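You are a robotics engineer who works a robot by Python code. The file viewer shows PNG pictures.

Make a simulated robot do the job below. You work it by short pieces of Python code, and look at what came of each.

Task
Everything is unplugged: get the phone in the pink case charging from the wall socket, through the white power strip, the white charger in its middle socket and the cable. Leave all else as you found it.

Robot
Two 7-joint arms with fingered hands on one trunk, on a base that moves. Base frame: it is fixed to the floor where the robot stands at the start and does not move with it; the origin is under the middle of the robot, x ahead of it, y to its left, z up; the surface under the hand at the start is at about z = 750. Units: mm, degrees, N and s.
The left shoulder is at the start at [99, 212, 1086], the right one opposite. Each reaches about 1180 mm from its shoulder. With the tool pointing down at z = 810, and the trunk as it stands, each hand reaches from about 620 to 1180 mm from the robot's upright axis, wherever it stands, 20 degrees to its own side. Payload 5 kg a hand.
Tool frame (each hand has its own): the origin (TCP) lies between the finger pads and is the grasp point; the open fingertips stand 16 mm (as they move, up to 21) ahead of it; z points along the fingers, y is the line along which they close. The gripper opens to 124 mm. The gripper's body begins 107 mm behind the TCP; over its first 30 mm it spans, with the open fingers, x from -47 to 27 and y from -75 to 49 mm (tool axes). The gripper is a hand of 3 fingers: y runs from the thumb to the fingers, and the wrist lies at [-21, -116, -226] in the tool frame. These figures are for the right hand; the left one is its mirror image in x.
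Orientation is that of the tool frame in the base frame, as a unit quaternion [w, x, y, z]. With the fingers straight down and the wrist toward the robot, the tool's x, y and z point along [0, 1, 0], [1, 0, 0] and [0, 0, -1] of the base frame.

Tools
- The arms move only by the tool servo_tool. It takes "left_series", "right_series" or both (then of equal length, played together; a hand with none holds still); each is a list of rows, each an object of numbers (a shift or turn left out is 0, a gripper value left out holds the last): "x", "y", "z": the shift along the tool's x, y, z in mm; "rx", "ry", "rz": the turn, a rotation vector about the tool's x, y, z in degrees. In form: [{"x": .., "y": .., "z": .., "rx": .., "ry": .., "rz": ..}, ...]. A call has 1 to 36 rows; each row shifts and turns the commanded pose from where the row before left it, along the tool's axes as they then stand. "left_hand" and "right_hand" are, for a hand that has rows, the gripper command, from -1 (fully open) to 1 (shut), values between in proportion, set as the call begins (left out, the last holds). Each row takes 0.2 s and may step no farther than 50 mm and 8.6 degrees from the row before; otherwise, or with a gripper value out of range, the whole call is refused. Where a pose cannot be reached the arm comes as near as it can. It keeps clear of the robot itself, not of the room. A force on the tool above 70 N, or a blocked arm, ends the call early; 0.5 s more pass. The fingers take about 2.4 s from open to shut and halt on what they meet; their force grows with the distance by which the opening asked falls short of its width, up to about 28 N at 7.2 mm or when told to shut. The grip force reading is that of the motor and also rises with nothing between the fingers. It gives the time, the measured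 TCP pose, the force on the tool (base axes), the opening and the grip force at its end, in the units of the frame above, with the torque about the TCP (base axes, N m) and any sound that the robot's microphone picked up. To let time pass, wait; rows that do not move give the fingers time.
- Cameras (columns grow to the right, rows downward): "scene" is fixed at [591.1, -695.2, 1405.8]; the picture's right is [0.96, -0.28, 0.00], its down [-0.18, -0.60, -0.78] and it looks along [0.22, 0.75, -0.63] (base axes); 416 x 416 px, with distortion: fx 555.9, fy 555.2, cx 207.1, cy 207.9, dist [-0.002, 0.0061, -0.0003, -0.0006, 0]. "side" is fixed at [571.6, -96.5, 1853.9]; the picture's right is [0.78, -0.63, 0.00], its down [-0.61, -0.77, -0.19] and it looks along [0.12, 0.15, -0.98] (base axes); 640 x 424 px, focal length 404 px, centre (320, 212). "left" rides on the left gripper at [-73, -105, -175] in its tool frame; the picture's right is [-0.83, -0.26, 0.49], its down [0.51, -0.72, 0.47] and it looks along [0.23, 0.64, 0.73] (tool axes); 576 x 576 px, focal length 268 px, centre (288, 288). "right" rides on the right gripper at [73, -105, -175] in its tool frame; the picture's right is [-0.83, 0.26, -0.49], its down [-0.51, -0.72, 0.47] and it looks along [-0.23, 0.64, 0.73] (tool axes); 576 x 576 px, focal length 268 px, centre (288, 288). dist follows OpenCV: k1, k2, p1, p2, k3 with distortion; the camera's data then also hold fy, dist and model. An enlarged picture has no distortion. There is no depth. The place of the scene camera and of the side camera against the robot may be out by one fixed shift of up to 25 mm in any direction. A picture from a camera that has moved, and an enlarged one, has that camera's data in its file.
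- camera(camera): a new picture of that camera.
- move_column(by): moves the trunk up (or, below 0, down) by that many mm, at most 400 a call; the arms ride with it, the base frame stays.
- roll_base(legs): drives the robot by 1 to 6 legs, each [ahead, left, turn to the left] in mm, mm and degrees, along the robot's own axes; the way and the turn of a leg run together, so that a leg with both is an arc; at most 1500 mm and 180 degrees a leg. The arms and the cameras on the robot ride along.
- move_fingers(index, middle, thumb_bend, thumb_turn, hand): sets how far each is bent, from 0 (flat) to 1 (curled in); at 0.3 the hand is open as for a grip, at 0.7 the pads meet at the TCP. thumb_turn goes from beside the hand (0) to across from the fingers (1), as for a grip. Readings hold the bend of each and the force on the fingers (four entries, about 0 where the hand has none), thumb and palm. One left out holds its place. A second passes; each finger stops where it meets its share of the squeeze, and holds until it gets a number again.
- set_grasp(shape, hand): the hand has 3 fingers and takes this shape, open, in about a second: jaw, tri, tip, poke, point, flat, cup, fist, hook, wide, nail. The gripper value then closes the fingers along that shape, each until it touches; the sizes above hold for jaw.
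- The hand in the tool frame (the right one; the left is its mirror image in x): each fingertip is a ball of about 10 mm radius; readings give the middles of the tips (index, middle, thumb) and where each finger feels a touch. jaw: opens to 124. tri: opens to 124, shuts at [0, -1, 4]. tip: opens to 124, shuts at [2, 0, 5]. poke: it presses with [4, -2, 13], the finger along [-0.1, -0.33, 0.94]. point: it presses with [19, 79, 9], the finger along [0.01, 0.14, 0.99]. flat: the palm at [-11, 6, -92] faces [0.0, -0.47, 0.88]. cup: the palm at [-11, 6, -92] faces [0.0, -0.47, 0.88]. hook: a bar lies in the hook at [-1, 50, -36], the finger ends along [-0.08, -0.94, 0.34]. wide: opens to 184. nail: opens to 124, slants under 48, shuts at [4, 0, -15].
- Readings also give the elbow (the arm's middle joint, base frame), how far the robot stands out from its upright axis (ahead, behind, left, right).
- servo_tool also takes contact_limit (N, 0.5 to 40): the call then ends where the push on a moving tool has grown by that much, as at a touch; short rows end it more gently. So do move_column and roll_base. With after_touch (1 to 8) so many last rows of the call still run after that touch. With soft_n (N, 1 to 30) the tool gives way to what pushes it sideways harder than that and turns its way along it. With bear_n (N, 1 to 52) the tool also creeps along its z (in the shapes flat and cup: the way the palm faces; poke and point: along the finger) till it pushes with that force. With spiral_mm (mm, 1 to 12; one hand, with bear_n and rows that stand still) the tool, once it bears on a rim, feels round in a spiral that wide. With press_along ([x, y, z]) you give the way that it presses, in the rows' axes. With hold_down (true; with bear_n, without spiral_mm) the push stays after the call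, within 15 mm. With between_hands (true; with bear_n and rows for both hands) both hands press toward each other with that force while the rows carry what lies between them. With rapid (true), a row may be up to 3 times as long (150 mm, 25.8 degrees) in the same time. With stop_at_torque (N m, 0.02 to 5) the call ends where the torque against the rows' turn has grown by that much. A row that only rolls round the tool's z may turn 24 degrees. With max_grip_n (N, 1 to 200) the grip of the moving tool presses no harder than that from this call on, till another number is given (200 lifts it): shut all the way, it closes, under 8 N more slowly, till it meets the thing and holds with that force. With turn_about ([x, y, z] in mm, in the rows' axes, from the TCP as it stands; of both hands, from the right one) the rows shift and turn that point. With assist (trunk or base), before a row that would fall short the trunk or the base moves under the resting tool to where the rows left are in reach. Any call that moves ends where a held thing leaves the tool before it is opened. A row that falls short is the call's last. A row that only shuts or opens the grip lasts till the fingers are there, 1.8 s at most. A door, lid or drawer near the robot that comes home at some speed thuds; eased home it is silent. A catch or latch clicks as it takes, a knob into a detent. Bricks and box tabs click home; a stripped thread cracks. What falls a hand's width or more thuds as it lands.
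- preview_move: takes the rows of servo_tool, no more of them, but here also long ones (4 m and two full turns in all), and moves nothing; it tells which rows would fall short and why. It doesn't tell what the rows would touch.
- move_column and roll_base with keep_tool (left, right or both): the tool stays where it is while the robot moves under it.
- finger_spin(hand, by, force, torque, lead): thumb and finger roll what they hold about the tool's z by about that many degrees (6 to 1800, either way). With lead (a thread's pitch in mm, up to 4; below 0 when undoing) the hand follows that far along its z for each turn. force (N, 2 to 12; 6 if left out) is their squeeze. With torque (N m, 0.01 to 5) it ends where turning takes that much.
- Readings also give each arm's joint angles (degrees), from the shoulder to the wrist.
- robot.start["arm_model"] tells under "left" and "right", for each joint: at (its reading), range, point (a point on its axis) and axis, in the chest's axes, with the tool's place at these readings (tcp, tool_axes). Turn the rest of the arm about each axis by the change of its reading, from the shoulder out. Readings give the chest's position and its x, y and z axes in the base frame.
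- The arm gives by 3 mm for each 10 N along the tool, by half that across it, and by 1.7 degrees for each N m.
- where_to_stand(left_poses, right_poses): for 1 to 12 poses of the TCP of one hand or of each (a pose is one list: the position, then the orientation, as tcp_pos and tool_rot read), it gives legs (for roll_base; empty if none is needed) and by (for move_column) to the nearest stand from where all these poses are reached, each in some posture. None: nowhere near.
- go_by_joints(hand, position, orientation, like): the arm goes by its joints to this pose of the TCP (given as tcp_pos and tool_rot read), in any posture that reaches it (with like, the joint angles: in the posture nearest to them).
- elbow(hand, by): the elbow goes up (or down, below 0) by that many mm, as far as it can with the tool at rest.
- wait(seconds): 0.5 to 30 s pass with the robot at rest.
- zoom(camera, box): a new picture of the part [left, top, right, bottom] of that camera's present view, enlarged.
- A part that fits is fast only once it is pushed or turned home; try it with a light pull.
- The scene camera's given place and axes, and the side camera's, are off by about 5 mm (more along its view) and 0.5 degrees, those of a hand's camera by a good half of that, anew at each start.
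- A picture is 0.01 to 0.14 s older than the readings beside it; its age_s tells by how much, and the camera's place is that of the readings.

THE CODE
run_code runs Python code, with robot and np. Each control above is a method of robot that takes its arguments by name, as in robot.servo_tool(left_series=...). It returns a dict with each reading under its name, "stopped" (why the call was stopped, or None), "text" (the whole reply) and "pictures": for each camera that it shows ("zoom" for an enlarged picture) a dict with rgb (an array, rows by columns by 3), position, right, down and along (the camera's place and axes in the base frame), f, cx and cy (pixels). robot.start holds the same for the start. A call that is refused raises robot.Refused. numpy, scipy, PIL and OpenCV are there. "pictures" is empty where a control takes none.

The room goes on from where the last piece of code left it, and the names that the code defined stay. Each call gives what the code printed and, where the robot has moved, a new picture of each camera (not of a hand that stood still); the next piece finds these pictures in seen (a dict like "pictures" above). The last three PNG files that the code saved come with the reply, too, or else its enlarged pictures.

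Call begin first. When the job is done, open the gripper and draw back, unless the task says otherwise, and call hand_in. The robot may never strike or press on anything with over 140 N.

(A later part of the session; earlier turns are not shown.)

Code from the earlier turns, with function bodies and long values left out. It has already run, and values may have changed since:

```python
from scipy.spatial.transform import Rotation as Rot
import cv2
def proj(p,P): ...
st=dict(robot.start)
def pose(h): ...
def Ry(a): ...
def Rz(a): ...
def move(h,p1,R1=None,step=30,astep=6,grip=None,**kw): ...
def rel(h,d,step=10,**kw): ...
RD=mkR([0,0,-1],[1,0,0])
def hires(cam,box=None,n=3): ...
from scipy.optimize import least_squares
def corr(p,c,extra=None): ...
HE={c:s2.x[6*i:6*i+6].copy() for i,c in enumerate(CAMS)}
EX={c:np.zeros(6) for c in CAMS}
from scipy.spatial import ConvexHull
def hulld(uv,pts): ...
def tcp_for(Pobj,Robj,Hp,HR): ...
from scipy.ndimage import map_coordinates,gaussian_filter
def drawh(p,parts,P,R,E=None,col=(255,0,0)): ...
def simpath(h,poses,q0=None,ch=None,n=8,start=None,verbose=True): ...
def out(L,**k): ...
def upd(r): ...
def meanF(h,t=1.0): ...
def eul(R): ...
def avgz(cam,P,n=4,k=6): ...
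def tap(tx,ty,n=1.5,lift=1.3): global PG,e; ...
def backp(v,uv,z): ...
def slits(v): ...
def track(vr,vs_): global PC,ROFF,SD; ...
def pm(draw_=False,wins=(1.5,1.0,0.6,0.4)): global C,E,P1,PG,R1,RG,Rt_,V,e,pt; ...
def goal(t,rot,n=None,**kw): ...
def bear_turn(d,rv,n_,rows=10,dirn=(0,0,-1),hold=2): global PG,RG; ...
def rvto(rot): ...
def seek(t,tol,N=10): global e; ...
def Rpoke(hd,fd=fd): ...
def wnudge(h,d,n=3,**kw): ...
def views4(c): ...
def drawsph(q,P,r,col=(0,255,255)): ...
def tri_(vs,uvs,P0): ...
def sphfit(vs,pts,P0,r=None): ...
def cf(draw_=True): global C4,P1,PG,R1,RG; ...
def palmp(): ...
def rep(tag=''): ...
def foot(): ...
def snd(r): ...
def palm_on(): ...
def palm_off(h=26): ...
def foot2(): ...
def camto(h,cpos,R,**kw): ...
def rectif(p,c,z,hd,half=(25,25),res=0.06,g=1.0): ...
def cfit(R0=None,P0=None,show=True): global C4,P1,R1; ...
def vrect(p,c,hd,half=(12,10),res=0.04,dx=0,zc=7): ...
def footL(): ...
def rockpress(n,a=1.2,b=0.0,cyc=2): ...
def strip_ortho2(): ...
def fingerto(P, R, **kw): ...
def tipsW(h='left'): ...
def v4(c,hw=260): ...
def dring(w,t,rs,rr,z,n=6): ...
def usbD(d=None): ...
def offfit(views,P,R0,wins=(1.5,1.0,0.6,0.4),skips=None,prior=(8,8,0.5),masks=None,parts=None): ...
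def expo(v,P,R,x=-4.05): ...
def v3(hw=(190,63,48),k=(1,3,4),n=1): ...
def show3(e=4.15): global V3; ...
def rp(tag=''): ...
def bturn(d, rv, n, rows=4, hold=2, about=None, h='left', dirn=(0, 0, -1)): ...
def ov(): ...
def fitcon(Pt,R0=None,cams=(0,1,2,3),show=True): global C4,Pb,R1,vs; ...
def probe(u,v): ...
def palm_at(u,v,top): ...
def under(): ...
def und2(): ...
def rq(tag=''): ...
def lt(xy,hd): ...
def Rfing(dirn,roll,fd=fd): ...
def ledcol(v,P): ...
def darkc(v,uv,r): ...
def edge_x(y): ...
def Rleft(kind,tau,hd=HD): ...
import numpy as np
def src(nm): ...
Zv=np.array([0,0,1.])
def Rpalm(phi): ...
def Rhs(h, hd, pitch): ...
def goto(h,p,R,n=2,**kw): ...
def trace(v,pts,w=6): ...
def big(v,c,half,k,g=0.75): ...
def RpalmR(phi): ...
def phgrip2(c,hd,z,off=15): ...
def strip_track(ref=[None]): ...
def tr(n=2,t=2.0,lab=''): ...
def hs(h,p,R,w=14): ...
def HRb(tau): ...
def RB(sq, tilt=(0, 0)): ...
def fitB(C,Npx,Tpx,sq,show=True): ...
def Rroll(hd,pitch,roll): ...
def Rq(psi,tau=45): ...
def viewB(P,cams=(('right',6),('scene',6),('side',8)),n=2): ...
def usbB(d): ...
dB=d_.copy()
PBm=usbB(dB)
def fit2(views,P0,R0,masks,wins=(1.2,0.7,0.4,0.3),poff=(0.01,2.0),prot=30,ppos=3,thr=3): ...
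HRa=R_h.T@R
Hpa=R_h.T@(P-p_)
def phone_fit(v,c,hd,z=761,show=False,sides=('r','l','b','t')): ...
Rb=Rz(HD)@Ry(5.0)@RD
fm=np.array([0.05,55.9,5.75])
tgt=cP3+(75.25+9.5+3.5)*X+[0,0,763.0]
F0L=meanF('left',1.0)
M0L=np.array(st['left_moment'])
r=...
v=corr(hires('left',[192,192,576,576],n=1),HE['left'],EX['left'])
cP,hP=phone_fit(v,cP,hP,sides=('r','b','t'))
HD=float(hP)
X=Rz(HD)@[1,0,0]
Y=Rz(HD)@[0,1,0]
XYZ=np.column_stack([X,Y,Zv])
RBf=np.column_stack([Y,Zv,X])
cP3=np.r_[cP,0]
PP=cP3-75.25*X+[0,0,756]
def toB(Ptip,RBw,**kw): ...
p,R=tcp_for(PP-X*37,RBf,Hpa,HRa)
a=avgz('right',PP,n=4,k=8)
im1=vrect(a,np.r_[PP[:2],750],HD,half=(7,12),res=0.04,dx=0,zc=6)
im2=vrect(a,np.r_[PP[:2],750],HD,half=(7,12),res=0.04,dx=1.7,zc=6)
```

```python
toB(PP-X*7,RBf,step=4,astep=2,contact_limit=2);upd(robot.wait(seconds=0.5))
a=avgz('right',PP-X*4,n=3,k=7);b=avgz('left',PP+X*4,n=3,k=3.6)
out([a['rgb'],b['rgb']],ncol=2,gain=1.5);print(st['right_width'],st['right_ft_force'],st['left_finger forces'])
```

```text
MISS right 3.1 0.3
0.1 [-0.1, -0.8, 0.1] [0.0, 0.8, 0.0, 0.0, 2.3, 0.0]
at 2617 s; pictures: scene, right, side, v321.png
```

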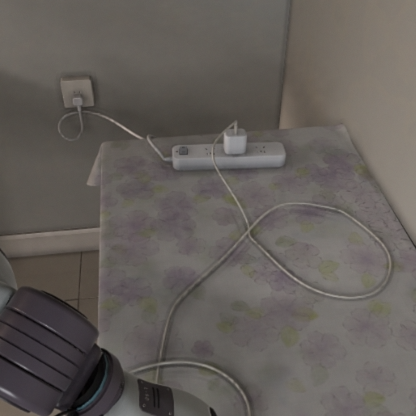

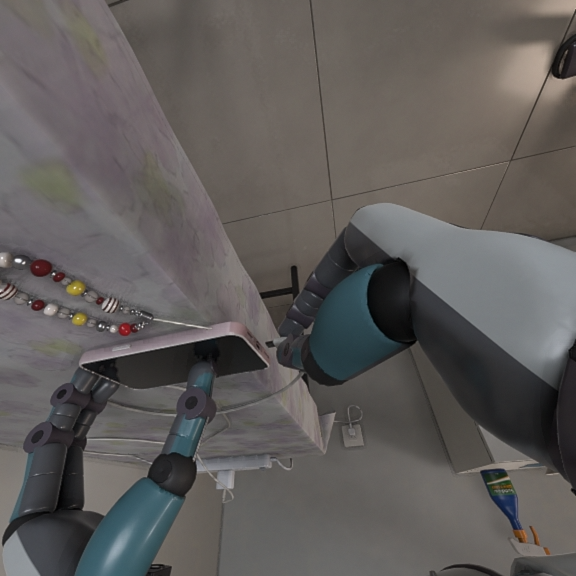

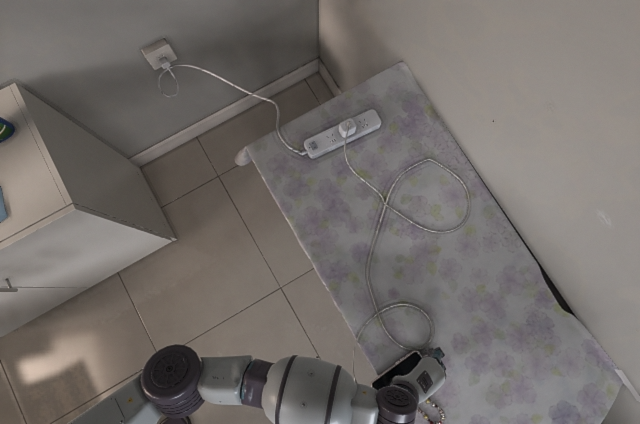

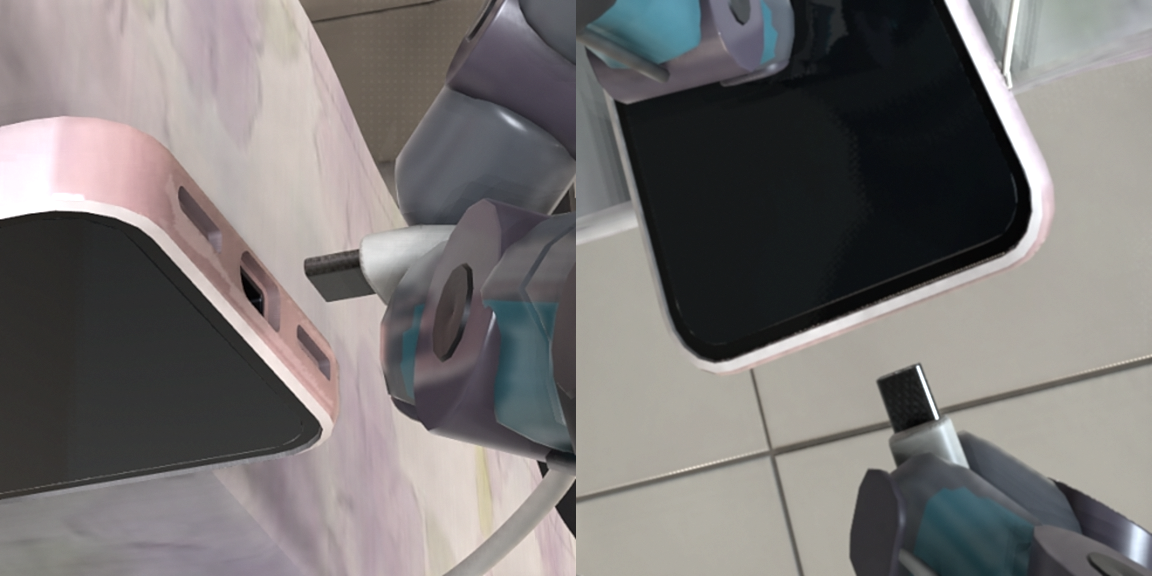

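```python
def dshape(W,H,rs,n=40):
    pts=dring(W,H,rs,H/2,0)[:,:2];h=pts[ConvexHull(pts).vertices];seg=np.roll(h,-1,0)-h;ln=np.linalg.norm(seg,axis=1);cum=np.r_[0,np.cumsum(ln)];o=[]
    for t in np.linspace(0,cum[-1],n,endpoint=False):
        i=min(np.searchsorted(cum,t,side='right')-1,len(ln)-1);d=seg[i]/ln[i];o.append((*(h[i]+d*(t-cum[i])),*d,d[1],-d[0]))
    return np.array(o)
DS=dshape(13.1,6.1,1.3,60)
# feature rows: point(3), tangent(3), direction to the brighter side(3)
CUT=np.array([[0,y,z,0,ty,tz,0,ny,nz] for y,z,ty,tz,ny,nz in DS])
LIPB=np.array([[2.35,y,5.6,0,1,0,-1,0,0] for y in np.arange(-22,22.1,1.5)])
LIPR=np.array([[x,-35.3,5.7,1,0,0,0,-1,0] for x in np.arange(14,34,1.0)])
LIPL=np.array([[x,35.3,5.2,1,0,0,0,1,0] for x in np.arange(14,34,1.0)])
def featshift(v,Fe,O,A,wins=(2.5,1.2,0.6,0.4),excl=None,draw=None):
    G=gaussian_filter(np.asarray(v['rgb']).astype(float).mean(2),1.0);s=v['f']/((O-v['position'])@v['along'])
    W=O+Fe[:,:3]@A.T;uv=proj(v,W);t=proj(v,W+0.1*Fe[:,3:6]@A.T)-uv;b=proj(v,W+0.1*Fe[:,6:9]@A.T)-uv
    n=np.c_[t[:,1],-t[:,0]];n/=np.linalg.norm(n,axis=1)[:,None];n*=np.sign((n*b).sum(1))[:,None]
    ok=(uv>12).all(1)&(uv<G.shape[0]-12).all(1);o=np.zeros(2)
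    # coarse search
    gy,gx=np.gradient(G);rng_=np.arange(-wins[0]*s,wins[0]*s,1.0);best_=-1e9
    k=ok if excl is None else ok&~excl(uv)
    U,V=np.meshgrid(rng_,rng_);pp=uv[k][None]+np.c_[U.ravel(),V.ravel()][:,None]-0.5
    sc=map_coordinates(gx,[pp[...,1],pp[...,0]],order=1)*n[k,0]+map_coordinates(gy,[pp[...,1],pp[...,0]],order=1)*n[k,1]
    j=np.tanh(sc/2).sum(1).argmax();o=np.array([U.ravel()[j],V.ravel()[j]])
    for win in wins[2:]:
        k=ok if excl is None else ok&~excl(uv+o);ts=np.arange(-win*s,win*s+.01,0.2);pp=(uv+o)[k][:,None]+ts[None,:,None]*n[k][:,None]-0.5
        g=np.gradient(map_coordinates(G,[pp[...,1],pp[...,0]],order=1),axis=1);g=gaussian_filter(g,(0,2));j=g.argmax(1);good=(g.max(1)>0.12)&(j>0)&(j<len(ts)-1)
        d=ts[j][good];nn=n[k][good];pts=(uv+o)[k][good]+d[:,None]*nn
        r=least_squares(lambda x:nn@x-d,np.zeros(2),loss='cauchy',f_scale=0.1*s);o=o+r.x
    if draw is not None:
        for q in uv[ok]+o: cv2.circle(draw,(int(q[0]*16),int(q[1]*16)),12,(0,0,255),-1,cv2.LINE_AA,4)
    return o,np.median(abs(r.fun))/s,good.sum()
def Jv(v,P): return np.column_stack([(proj(v,P+0.5*e)-proj(v,P-0.5*e)) for e in np.eye(3)])
def relpose(n=2,show=True,rot=True,xmin=-9,xmax=7.5,verbose=True):
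    global HRa,Hpa
    p,Rh=pose('right');P=p+Rh@Hpa;R=Rh@HRa
    a=avgz('right',P+R[:,2]*6,n=n,k=8);b=avgz('left',PP+X*4,n=n,k=3.6);V=[a,b];D=[np.ascontiguousarray(v['rgb']).copy() for v in V]
    def excl(uv):
        m=np.zeros(len(uv),bool)
        for q in PBm[:2]: m|=hulld(proj(a,q@R.T+P),uv)<6
        return m
    oP=[featshift(a,CUT,PP,XYZ,excl=excl,draw=D[0]),featshift(b,np.vstack([LIPB,LIPR,LIPL]),PP,XYZ,draw=D[1])]
    return V,D,oP,P,R
V,D,oP,P,R=relpose();print(oP)
out([big(drawh(dict(V[0],rgb=D[0]),PBm,P,R),(288,288),144,3),big(drawh(dict(V[1],rgb=D[1]),PBm,P,R),(288,288),288,1.5)],ncol=2)
```

```text
[(array([ 5.15, -9.74]), np.float64(0.03945760669741068), np.int64(52)), (array([-0.95,  1.72]), np.float64(0.017889277026338142), np.int64(50))]
at 2617 s; pictures: v322.png
```

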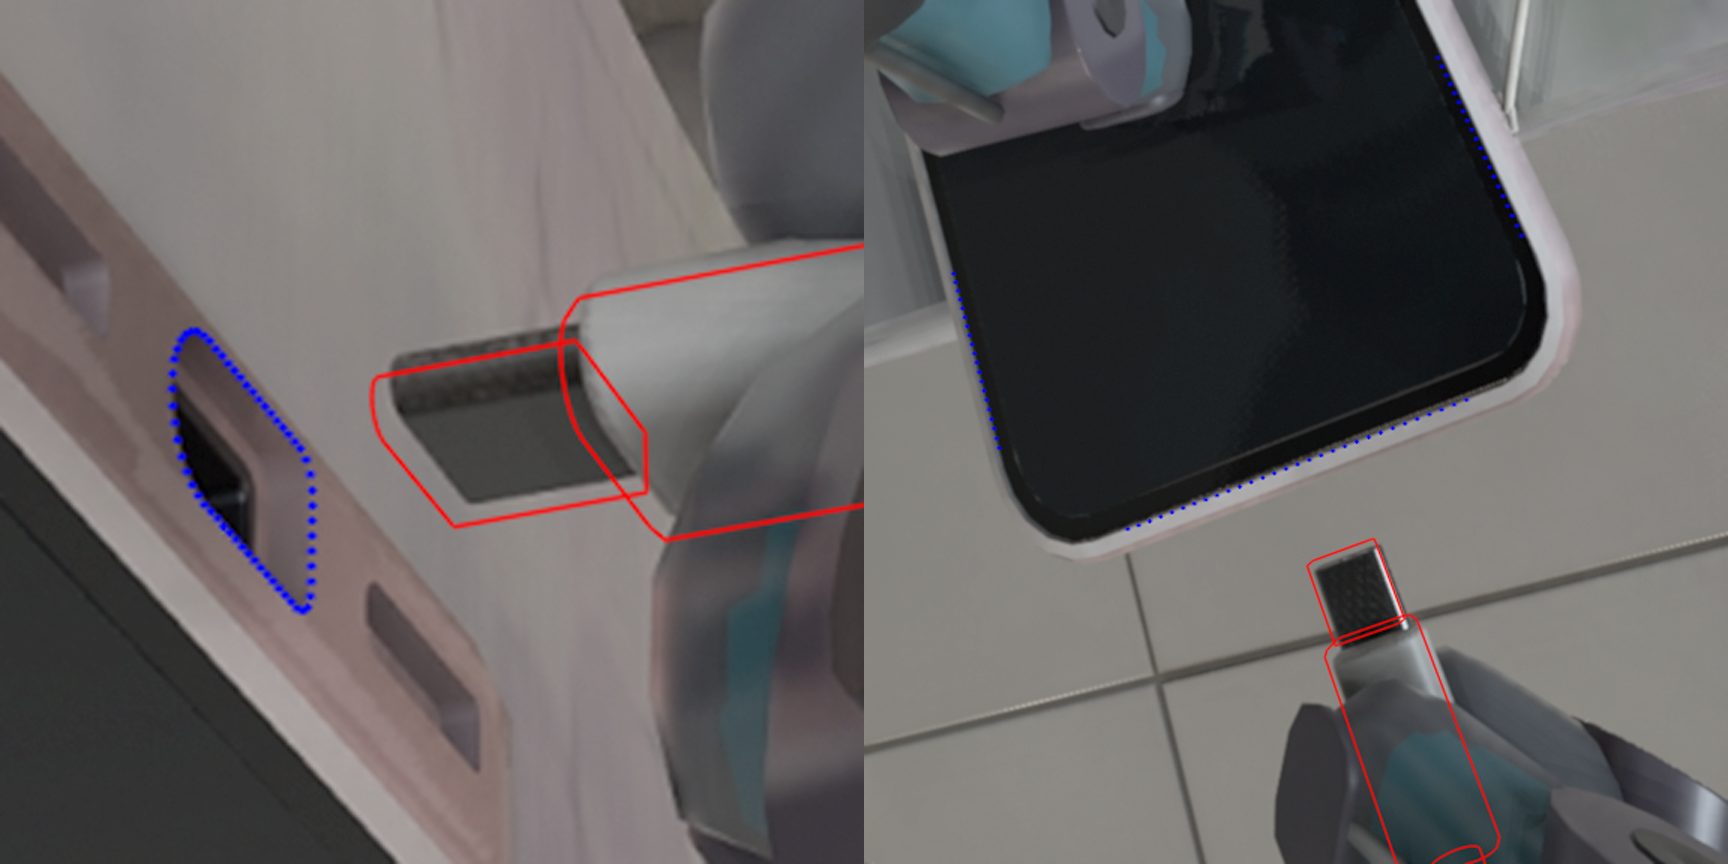

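```python
def Bfeat(v,P,R,ztip=7.0,left=False):
    # silhouette features of B as rows (point, tangent, brighter side) in B's frame
    d=R.T@(P+3*R[:,2]-v['position']);d/=np.linalg.norm(d);n=np.cross(d,[0,0,1.]);n/=np.linalg.norm(n);o=[]
    tipc=dring(dB[4],dB[5],0.1,dB[5]/2,0);bod=dring(dB[0],dB[1],0.8,dB[1]/2,0)
    for sg in (1,-1):
        q=tipc[(tipc@n*sg).argmax()]
        if left and q[0]<0: continue
        for z in np.arange(1.6,min(ztip,6.6),0.25): o.append([q[0],q[1],z,0,0,1,*(sg*n)])
        q=bod[(bod@n*sg).argmax()]
        if not left and q[0]<0:
            for z in np.arange(-6,-0.8,0.4): o.append([q[0],q[1],z,0,0,1,*(-sg*n)])
    if ztip>=7:
        D_=dshape(dB[4],dB[5],0.1,70);sg=-np.sign(d[2]) if left else -1
        for x,y,tx,ty,nx,ny in D_:
            if (np.array([nx,ny])@d[:2])*np.sign(d[2])*(-1)>0.15 and not(left and x<-2.5): o.append([x,y,7.0,tx,ty,0,0,0,1])
    # front edge of the body against the dark tip
    for x,y,tx,ty,nx,ny in dshape(dB[0]-0.3,dB[1]-0.3,0.7,90):
        if d[2]>0 and np.array([nx,ny])@d[:2]<-0.15:
            q=np.array([x,y,-0.13]);t=q+d*((3-q[2])/d[2])*0
            if abs((q@n))<abs(tipc@n).max()*0.7: o.append([x,y,-0.13,tx,ty,0,0,0,-1])
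    if d[2]<=0:
        for x in np.arange(-2,3.6,0.3): o.append([x,dB[5]/2,0,1,0,0,0,0,-1])
    return np.array(o)
def edges(v,Fe,O,A,o,win):
    if '_G' not in v: v['_G']=gaussian_filter(np.asarray(v['rgb']).astype(float).mean(2),1.0)
    G=v['_G'];s=v['f']/((O-v['position'])@v['along'])
    W=O+Fe[:,:3]@A.T;uv=proj(v,W);t=proj(v,W+0.1*Fe[:,3:6]@A.T)-uv;b=proj(v,W+0.1*Fe[:,6:9]@A.T)-uv
    n=np.c_[t[:,1],-t[:,0]];n/=np.linalg.norm(n,axis=1)[:,None];n*=np.sign((n*b).sum(1))[:,None]
    ts=np.arange(-win*s,win*s+.01,0.2);pp=(uv+o)[:,None]+ts[None,:,None]*n[:,None]-0.5
    g=gaussian_filter(np.gradient(map_coordinates(G,[pp[...,1],pp[...,0]],order=1),axis=1),(0,2));j=g.argmax(1);good=(g.max(1)>0.15)&(j>0)&(j<len(ts)-1)
    return Fe[good],(uv+o+ts[j][:,None]*n)[good],n[good],s
def relpose(n=2,show=True,rot=True,ztip=7.0,prior=3.0):
    global HRa,Hpa,REL
    p,Rh=pose('right');P=p+Rh@Hpa;R=Rh@HRa
    a=avgz('right',P+R[:,2]*6,n=n,k=8);b=avgz('left',PP+X*4,n=n,k=3.6);V=[a,b];D=[np.ascontiguousarray(v['rgb']).copy() for v in V]
    FB=[Bfeat(a,P,R,ztip),Bfeat(b,P,R,ztip,left=True)]
    oB=[featshift(v,F,P,R,wins=(3,0,0.5))[0] for v,F in zip(V,FB)];R0=R.copy();T=P+3*R[:,2]
    for win in (0.5,0.3):
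        E=[edges(v,F,T-3*R[:,2],R,o,win) for v,F,o in zip(V,FB,oB)]
        def f(x):
            R1=Rot.from_rotvec(np.radians(x[:3])).as_matrix()@R;r=[]
            for i,(v,(F,q,nn,s)) in enumerate(zip(V,E)): r.append(((proj(v,T+(F[:,:3]-[0,0,3])@R1.T)+oB[i]+x[3+2*i:5+2*i]-q)*nn).sum(1)/s)
            return np.concatenate(r+[Rot.from_matrix(R1@R0.T).as_rotvec(degrees=True)*0.08/(prior if rot else 0.01)])
        s_=least_squares(f,np.zeros(7),loss='soft_l1',f_scale=0.06);R=Rot.from_rotvec(np.radians(s_.x[:3])).as_matrix()@R;oB=[oB[0]+s_.x[3:5],oB[1]+s_.x[5:7]]
    P=T-3*R[:,2]
    def excl(uv):
        m=np.zeros(len(uv),bool)
        for q in PBm[:2]: m|=hulld(proj(a,q@R.T+P)+oB[0],uv)<5
        return m
    oP=[featshift(a,CUT,PP,XYZ,excl=excl,draw=D[0],wins=(3.5,0,0.6,0.4)),featshift(b,np.vstack([LIPB,LIPR,LIPL]),PP,XYZ,draw=D[1],wins=(3.5,0,0.6,0.4))]
    sc=[v['f']/((P-v['position'])@v['along']) for v in V]
    J=np.vstack([Jv(v,T)/s for v,s in zip(V,sc)]);y=np.concatenate([(ob-op[0])/s for ob,op,s in zip(oB,oP,sc)])
    dl,*_=np.linalg.lstsq(J,y,rcond=None);res=y-J@dl
    tip=XYZ.T@(P+7*R[:,2]+dl-PP);ang=XYZ.T@Rot.from_matrix(R@RBf.T).as_rotvec(degrees=True)
    sh=np.linalg.pinv(Jv(a,T))@oB[0];HRa=Rh.T@R;Hpa=Rh.T@(P+sh-p)
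    print('tip',tip,'ang',ang,'res',np.linalg.norm(res).round(2),'med',np.median(abs(s_.fun)).round(3),[len(e[0]) for e in E],[op[2] for op in oP],'slip',np.round(XYZ.T@sh,2))
    if show:
        L=[]
        for i,v in enumerate(V):
            w=dict(v,rgb=D[i],cx=v['cx']+oB[i][0],cy=v['cy']+oB[i][1]);u,vv=proj(w,P+3*R[:,2]).astype(int);h=(130,90)[i];k=(3,4.3)[i]
            im=big(w,(u,vv),h,k);w2=dict(w,rgb=im,f=w['f']*k,cx=(w['cx']-max(0,u-h))*k,cy=(w['cy']-max(0,vv-h))*k)
            L.append(drawh(w2,PBm[:2],P,R,np.c_[np.zeros(len(E[i][1])),(E[i][1]-[max(0,u-h),max(0,vv-h)])*k]))
        out(L,ncol=2)
    REL=(tip,ang);return tip,ang
relpose();relpose(show=False)
```

```text
tip [-7.17 -1.08  0.4 ] ang [-0.33  1.42  0.08] res 0.13 med 0.027 [104, 60] [np.int64(52), np.int64(50)] slip [-0.67 -0.09 -0.59]
tip [-7.16 -1.08  0.4 ] ang [-0.44  1.49  0.1 ] res 0.13 med 0.029 [104, 61] [np.int64(52), np.int64(50)] slip [ 0.01 -0.   -0.  ]
at 2617 s; pictures: v323.png
```

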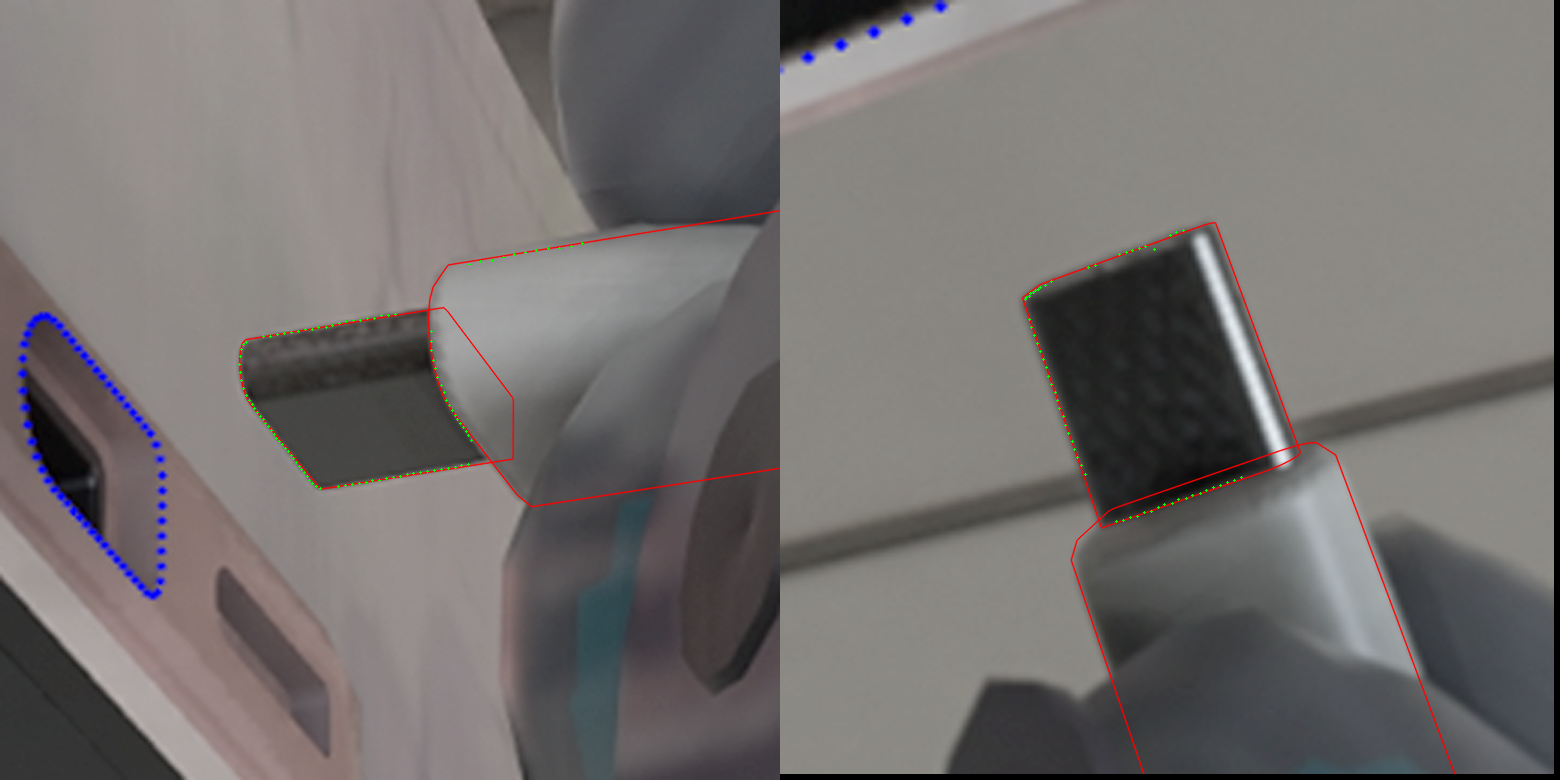

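```python
def nudge(d,ang=(0,0,0),about=7.0,n=None,**kw):
    # d (phone axes, mm) shift of tip; ang (deg, phone axes) turn about tip; one call
    p,Rh=pose('right');tipL=Hpa+about*HRa[:,2]
    n=n or max(1,int(np.ceil(max(np.linalg.norm(d)/1.5,np.linalg.norm(ang)/1.5))))
    rows=[];Rc=Rh.copy();w=XYZ@np.array(ang,float)/n;dW=XYZ@np.array(d,float)/n
    for i in range(n):
        Rn=Rot.from_rotvec(np.radians(w)).as_matrix()@Rc;dp=dW+Rc@tipL-Rn@tipL;a=Rc.T@dp;b=Rc.T@w
        rows.append(dict(x=a[0],y=a[1],z=a[2],rx=b[0],ry=b[1],rz=b[2]));Rc=Rn
    rows=[{k:float(v) for k,v in r.items()} for r in rows]
    r=upd(robot.servo_tool(right_series=rows,**kw))
    if r['stopped']: print('STOP',r['stopped'])
    return r
F0R=meanF('right',1.5);print(F0R)
tip,ang=REL
nudge(np.array([-2.5,0,0])-tip,-ang);tip,ang=relpose(show=False)
for i in range(4):
    if abs(tip[1])<0.12 and abs(tip[2])<0.12: break
    nudge(np.array([-1.5,0,0])-tip);tip,ang=relpose(show=False)
relpose();print(strip_track())
```

```text
[ 0.07  0.17 -0.22]
tip [-2.66 -0.85  0.02] ang [-0.06  0.3  -0.2 ] res 0.14 med 0.029 [105, 70] [np.int64(43), np.int64(50)] slip [ 2.37 -0.2   1.2 ]
tip [-1.07  0.28  0.15] ang [ 0.81 -0.39 -0.89] res 0.16 med 0.027 [101, 70] [np.int64(37), np.int64(50)] slip [-2.37  0.55 -0.68]
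tip [-1.09  0.3   0.15] ang [ 0.81  0.24 -0.41] res 0.16 med 0.029 [103, 70] [np.int64(37), np.int64(50)] slip [-0.01  0.03  0.06]
tip [-1.14  0.36  0.14] ang [ 0.82  0.18 -0.46] res 0.16 med 0.03 [102, 70] [np.int64(38), np.int64(50)] slip [-0.03 -0.03 -0.07]
tip [-1.63 -0.63 -0.65] ang [ 0.52  0.49 -0.08] res 0.17 med 0.033 [101, 70] [np.int64(41), np.int64(50)] slip [ 2.37 -0.35  0.93]
tip [-1.63 -0.62 -0.64] ang [ 0.54  0.13 -0.44] res 0.19 med 0.029 [101, 70] [np.int64(42), np.int64(50)] slip [-0.02  0.01 -0.  ]
[907.42 187.75 -11.42   0.51]
at 2622 s; pictures: scene, right, side, v324.png
```

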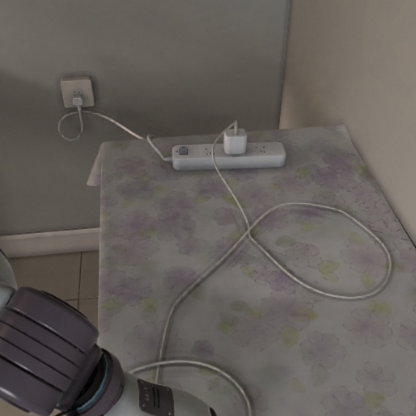

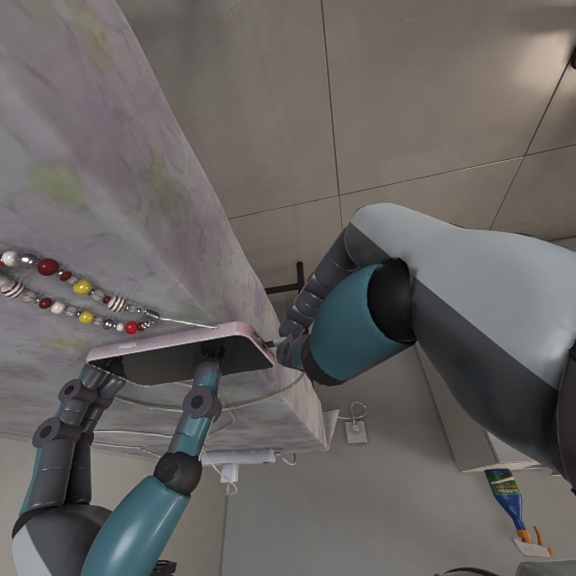

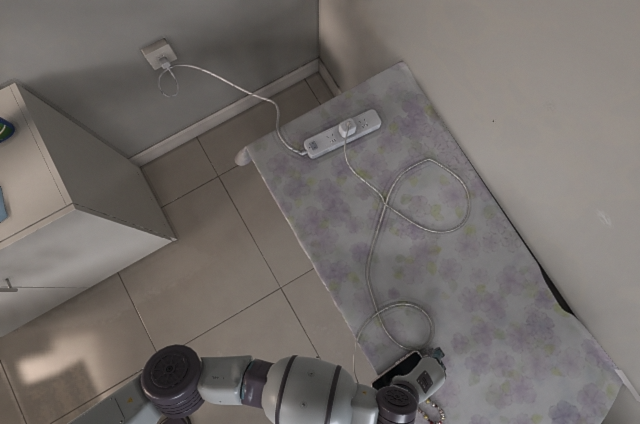

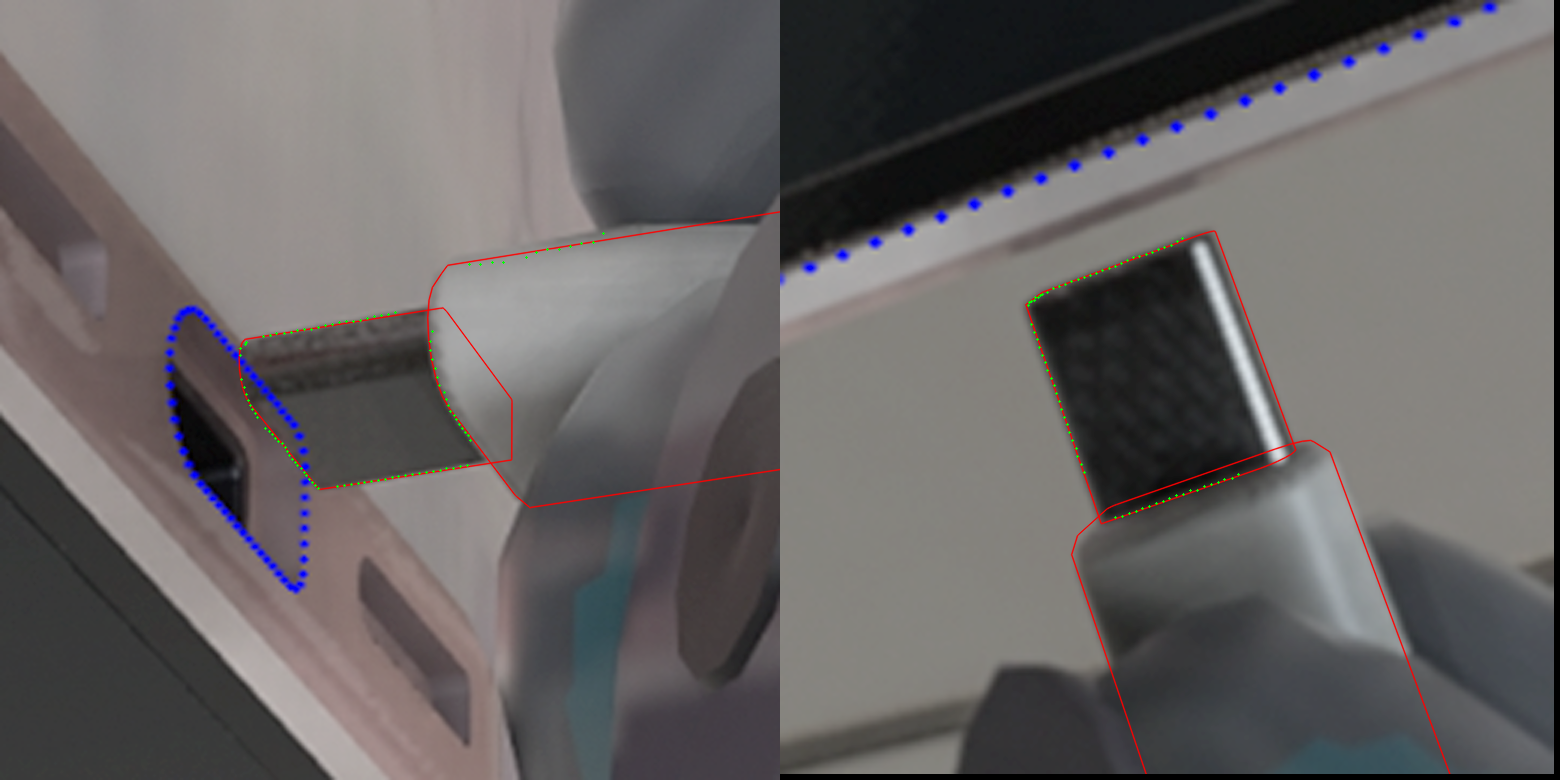

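```python
def rowsW(ds,h='right'):
    Rh=pose(h)[1];return [dict(zip('xyz',map(float,Rh.T@(XYZ@np.array(d,float))))) for d in ds]
def appr(d,back=3.0):
    d=np.array(d,float)
    r=upd(robot.servo_tool(right_series=rowsW([[-back/2,0,0],[-back/2,d[1],d[2]]]+[[(back+d[0])/3,0,0]]*3)));upd(robot.wait(seconds=0.5));return r
upd(robot.wait(seconds=0.5));tip,ang=relpose(show=False)
for i in range(6):
    appr(np.array([-1.2,0,0])-tip if i==0 else (np.array([-1.2,0,0])-tip)*0.7);tip,ang=relpose(show=False)
    if abs(tip[1])<0.13 and abs(tip[2])<0.13: break
print(strip_track())
```

```text
tip [-1.86 -0.58 -0.54] ang [ 0.59  0.14 -0.44] res 0.19 med 0.028 [104, 70] [np.int64(40), np.int64(50)] slip [-0.06  0.03  0.02]
tip [-1.76  0.66  0.35] ang [ 0.41  0.29 -0.37] res 0.18 med 0.03 [102, 70] [np.int64(43), np.int64(50)] slip [-0.88  0.54  0.41]
tip [-1.3   0.09 -0.52] ang [ 0.87 -0.26 -0.58] res 0.17 med 0.03 [101, 70] [np.int64(40), np.int64(50)] slip [-1.21 -0.64 -2.14]
tip [-1.49 -0.2   0.26] ang [ 0.63  0.22 -0.47] res 0.19 med 0.032 [102, 70] [np.int64(41), np.int64(50)] slip [-0.04 -0.02 -0.06]
tip [-1.56 -0.61 -0.52] ang [ 0.41  0.02 -0.46] res 0.16 med 0.027 [100, 70] [np.int64(39), np.int64(50)] slip [-0.14  0.35  0.58]
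tip [-1.26  0.34  0.98] ang [ 0.51  0.55 -0.38] res 0.18 med 0.034 [100, 70] [np.int64(38), np.int64(50)] slip [-0.16  0.12  0.12]
tip [ 0.23 -1.27  0.69] ang [1.27 2.34 0.88] res 1.13 med 0.044 [65, 70] [np.int64(23), np.int64(50)] slip [ 2.68 -1.22 -0.53]
[907.42 187.75 -11.42   0.51]
at 2633 s; pictures: scene, side, 6301_zoom.png, 6302_zoom.png, 6304_zoom.png
```

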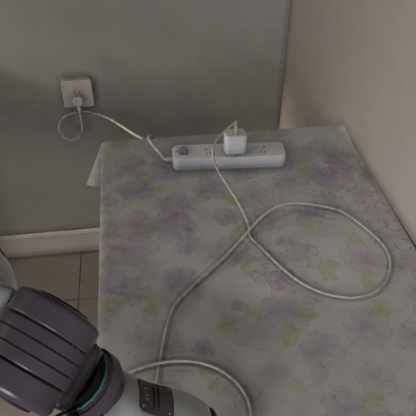

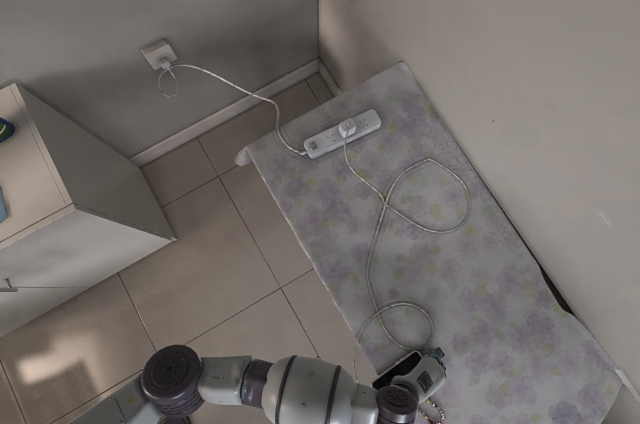

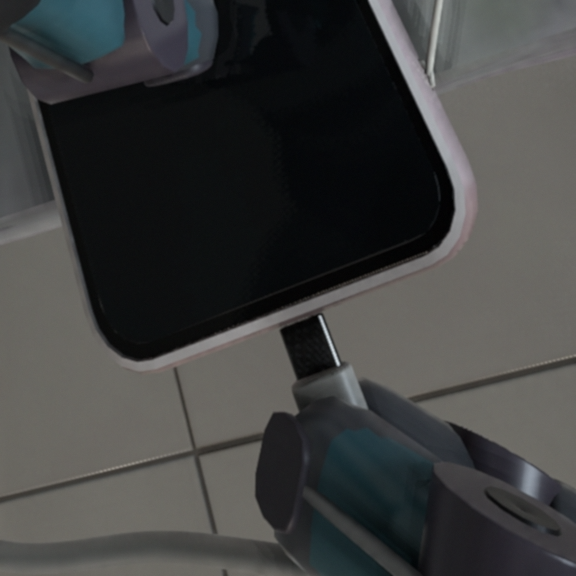

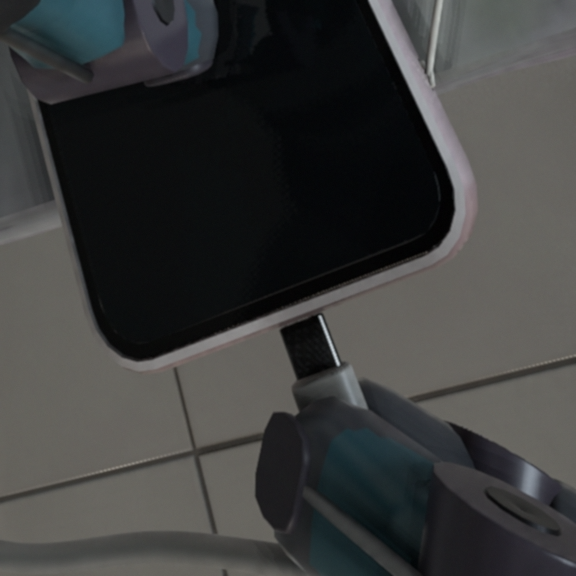

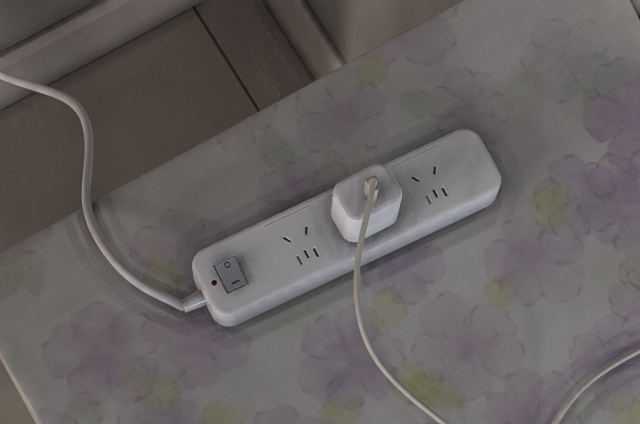

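```python
_rp=relpose
def relpose(**k):
    upd(robot.camera(camera='right'));return _rp(**k)
nudge([-3,0,0]);upd(robot.wait(seconds=0.5))
p,Rh=pose('right');HRa=Rh.T@Rot.from_rotvec(np.radians(XYZ@[0.5,0.2,-0.4])).as_matrix()@RBf;Hpa=np.array([9.2,-2.0,13.3])
tip,ang=relpose();print(Hpa);tip,ang=relpose(show=False);print(Hpa)
nudge([1,0,0]);tip,ang=relpose(show=False);upd(robot.wait(seconds=1));tip,ang=relpose(show=False);print(Hpa)
```

```text
tip [-3.63 -0.25  0.24] ang [ 0.26 -0.43 -0.43] res 0.18 med 0.025 [104, 70] [np.int64(52), np.int64(50)] slip [0.55 0.22 0.8 ]
[ 9.18 -2.85 13.78]
tip [-3.63 -0.25  0.23] ang [ 0.33 -0.49 -0.49] res 0.19 med 0.028 [106, 70] [np.int64(51), np.int64(50)] slip [-0.  0. -0.]
[ 9.18 -2.84 13.78]
tip [-2.66 -0.46  0.71] ang [ 0.13 -0.11 -0.32] res 0.17 med 0.031 [104, 70] [np.int64(48), np.int64(50)] slip [0.33 0.06 0.35]
tip [-2.83 -0.45  0.44] ang [ 0.15 -0.13 -0.41] res 0.18 med 0.03 [106, 70] [np.int64(46), np.int64(50)] slip [0.04 0.   0.04]
[ 9.26 -3.32 14.05]
at 2636 s; pictures: scene, side, v325.png
```

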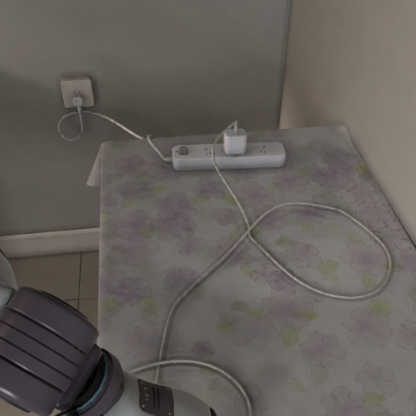

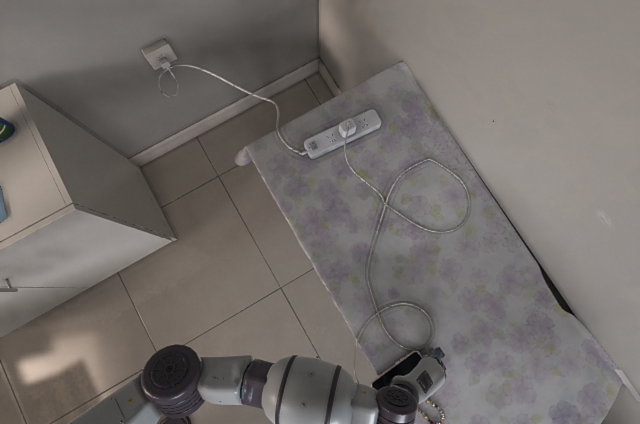

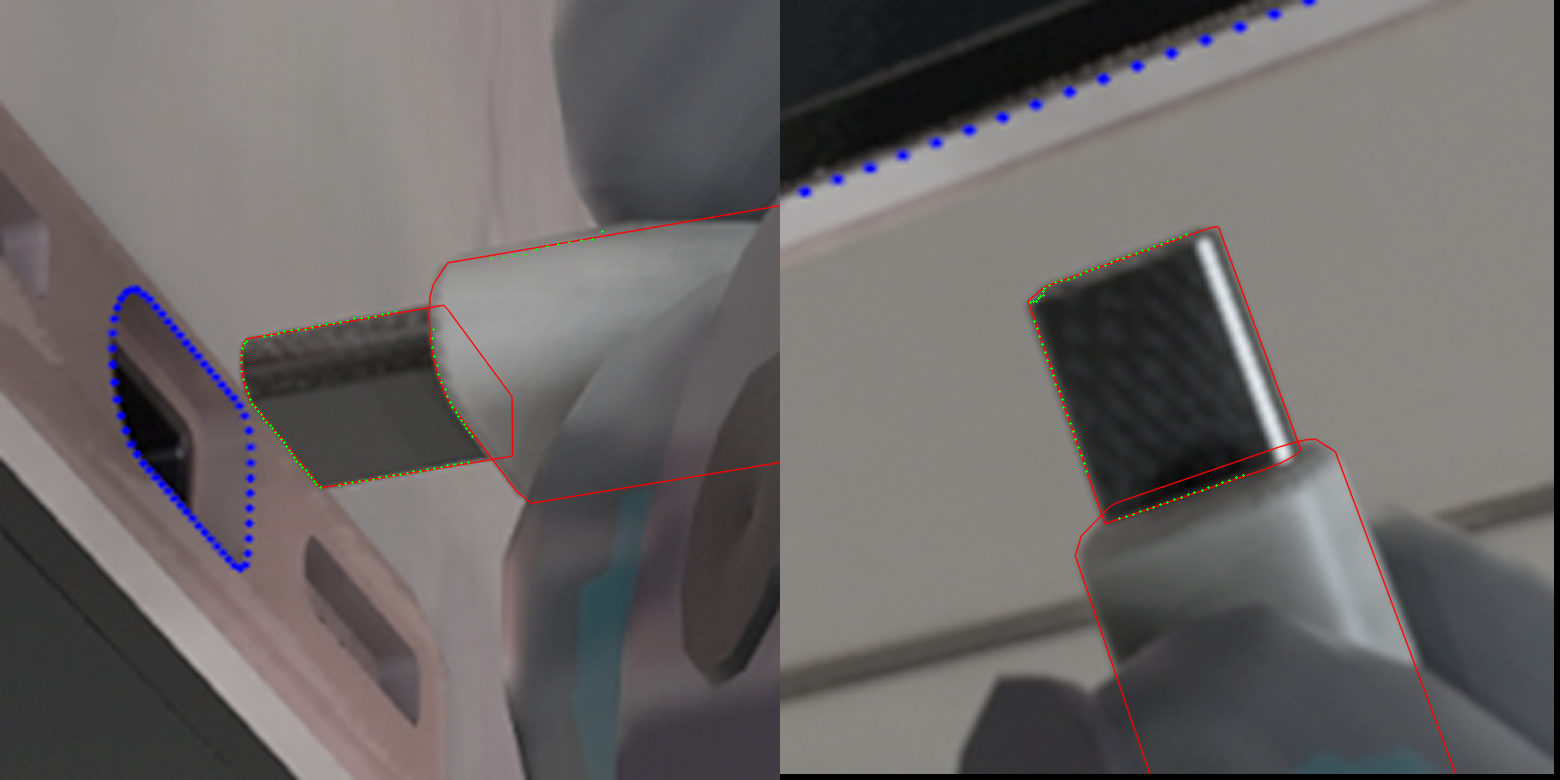

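```python
upd(robot.camera(camera='right'));p,Rh=pose('right');P=p+Rh@Hpa;R=Rh@HRa
a0=avgz('right',P+R[:,2]*9,n=6,k=7);o0,_,_=featshift(a0,CUT,PP,XYZ,wins=(3.5,0,0.6,0.4));a0['cx']+=o0[0];a0['cy']+=o0[1]
res=0.05;ys=np.arange(-28,28,res);zs=np.arange(-5,10,res);YY,ZZ=np.meshgrid(ys,zs)
uv=proj(a0,PP+YY.ravel()[:,None]*Y+ZZ.ravel()[:,None]*Zv)-0.5
G=gaussian_filter(np.asarray(a0['rgb']).astype(float).mean(2),1.0);I=map_coordinates(G,[uv[:,1],uv[:,0]],order=1).reshape(YY.shape)
im=np.clip(I[::-1,::-1]*1.8,0,255).astype(np.uint8);im=np.dstack([im]*3)
for k in range(0,im.shape[1],40): im[::4,k]=(255,0,0)
for k in range(0,im.shape[0],40): im[k,::4]=(255,0,0)
out([im])
```

```text
at 2636 s; pictures: v326.png
```

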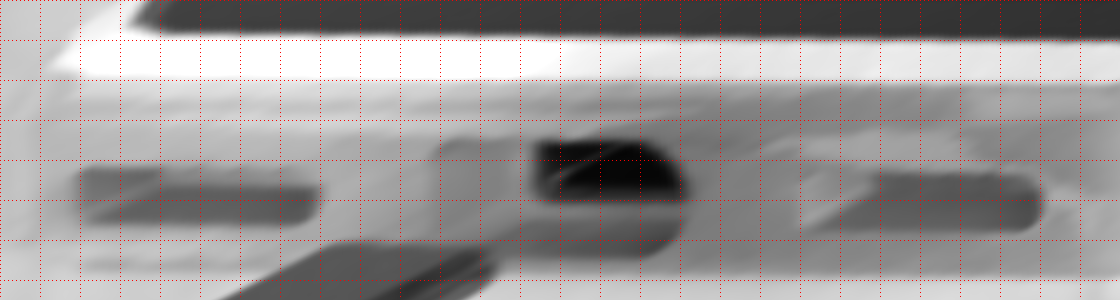

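```python
SL=dshape(12.3,3.0,0.6,30)
CUT0=CUT.copy()
ex=[[0,y+y0,z+z0,0,ty,tz,0,ny,nz] for y0,z0 in((18.15,0.17),(-18.05,-0.15)) for y,z,ty,tz,ny,nz in SL]+[[0,y,8.17+0.0073*y,0,1,0,0,0,-1] for y in np.arange(-16,16,2.)]
CUT=np.vstack([CUT0,ex])
print(featshift(a0,CUT,PP,XYZ,wins=(3.5,0,0.6,0.4)),featshift(a0,np.array(ex),PP,XYZ,wins=(3.5,0,0.6,0.4)))
tip,ang=relpose(show=False)
def FR(t=0.6): return XYZ.T@(meanF('right',t)-F0R)
F0R=meanF('right',1.5)
r=upd(robot.servo_tool(right_series=rowsW([[0.8,-tip[1],-tip[2]]]+[[0.7,0,0]]*8),contact_limit=1.5));print(r['stopped'])
print('F',FR(),st['left_finger forces'])
tip,ang=relpose(ztip=4.0,rot=False)
```

```text
(array([-0.05, -0.15]), np.float64(0.04380164556214872), np.int64(122)) (array([-0.16, -0.36]), np.float64(0.025542305498612694), np.int64(71))
tip [-2.84 -0.45  0.45] ang [ 0.17 -0.14 -0.42] res 0.19 med 0.032 [104, 70] [np.int64(117), np.int64(50)] slip [ 0. -0. -0.]
stopped in row 6 (right hand): the force on the tool changed by as much as was asked; the commanded pose now lies on the row's line, as far along as the tool got
F [-0.55 -0.34 -0.63] [0.1, 0.5, 0.0, 0.1, 0.5, 0.1]
tip [-0.36 -0.01 -0.11] ang [ 0.21 -0.09 -0.28] res 0.22 med 0.02 [48, 29] [np.int64(106), np.int64(50)] slip [ 1.47 -0.48  0.09]
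at 2639 s; pictures: scene, side, v327.png
```

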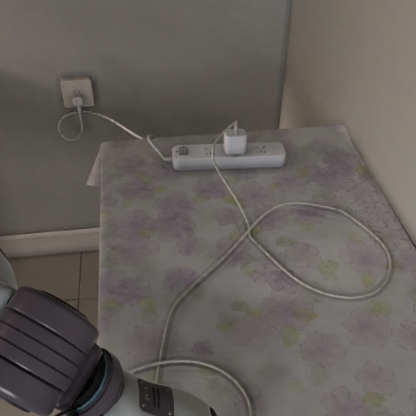

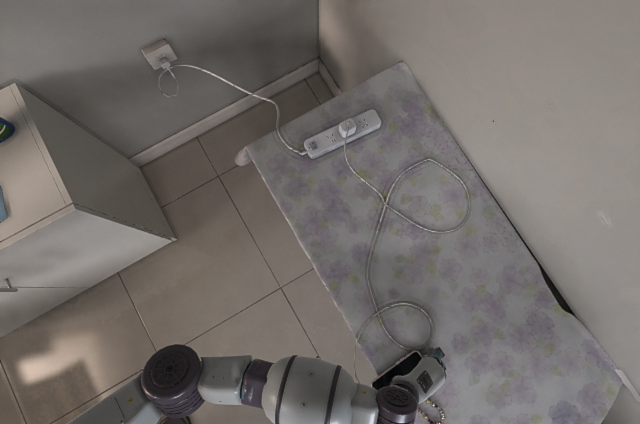

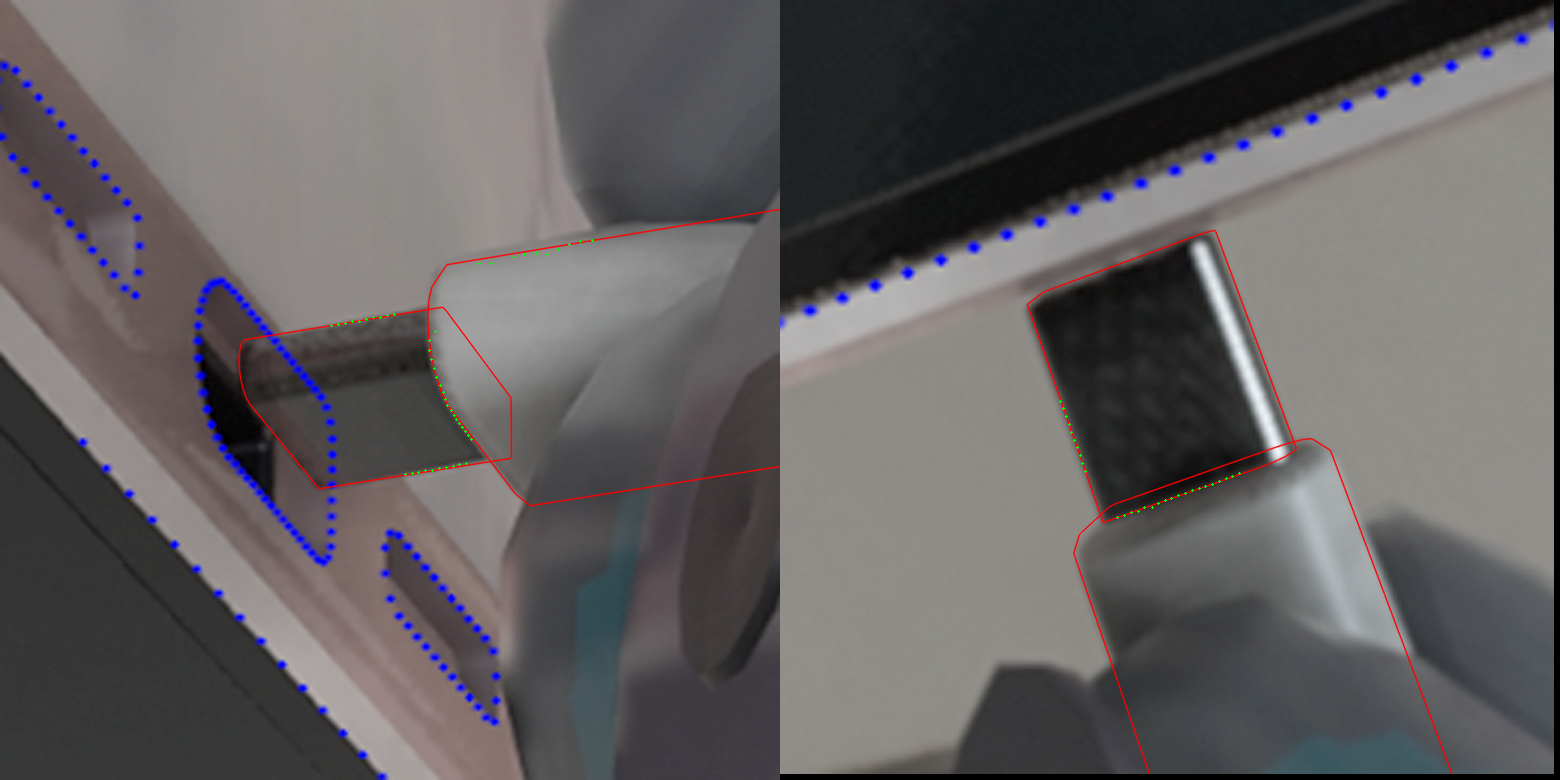

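```python
def FL(): return XYZ.T@(np.array(st['left_mean force'])-F0L)
r=upd(robot.servo_tool(right_series=rowsW([[0.5,0,0]]*5),contact_limit=4));print(r['stopped'])
print('F',FR(1.0),'L',FL(),st['left_finger forces'])
tip,ang=relpose(ztip=3.5,rot=False)
```

```text
None
F [-2.77 -0.09 -0.08] L [1.94 0.07 0.79] [0.6, 1.2, 0.1, 0.0, 0.4, 0.0]
tip [-0.05  0.51 -0.53] ang [ 0.17 -0.14 -0.42] res 0.1 med 0.028 [46, 27] [np.int64(106), np.int64(70)] slip [-1.53  0.83  0.52]
at 2642 s; pictures: scene, side, v328.png
```

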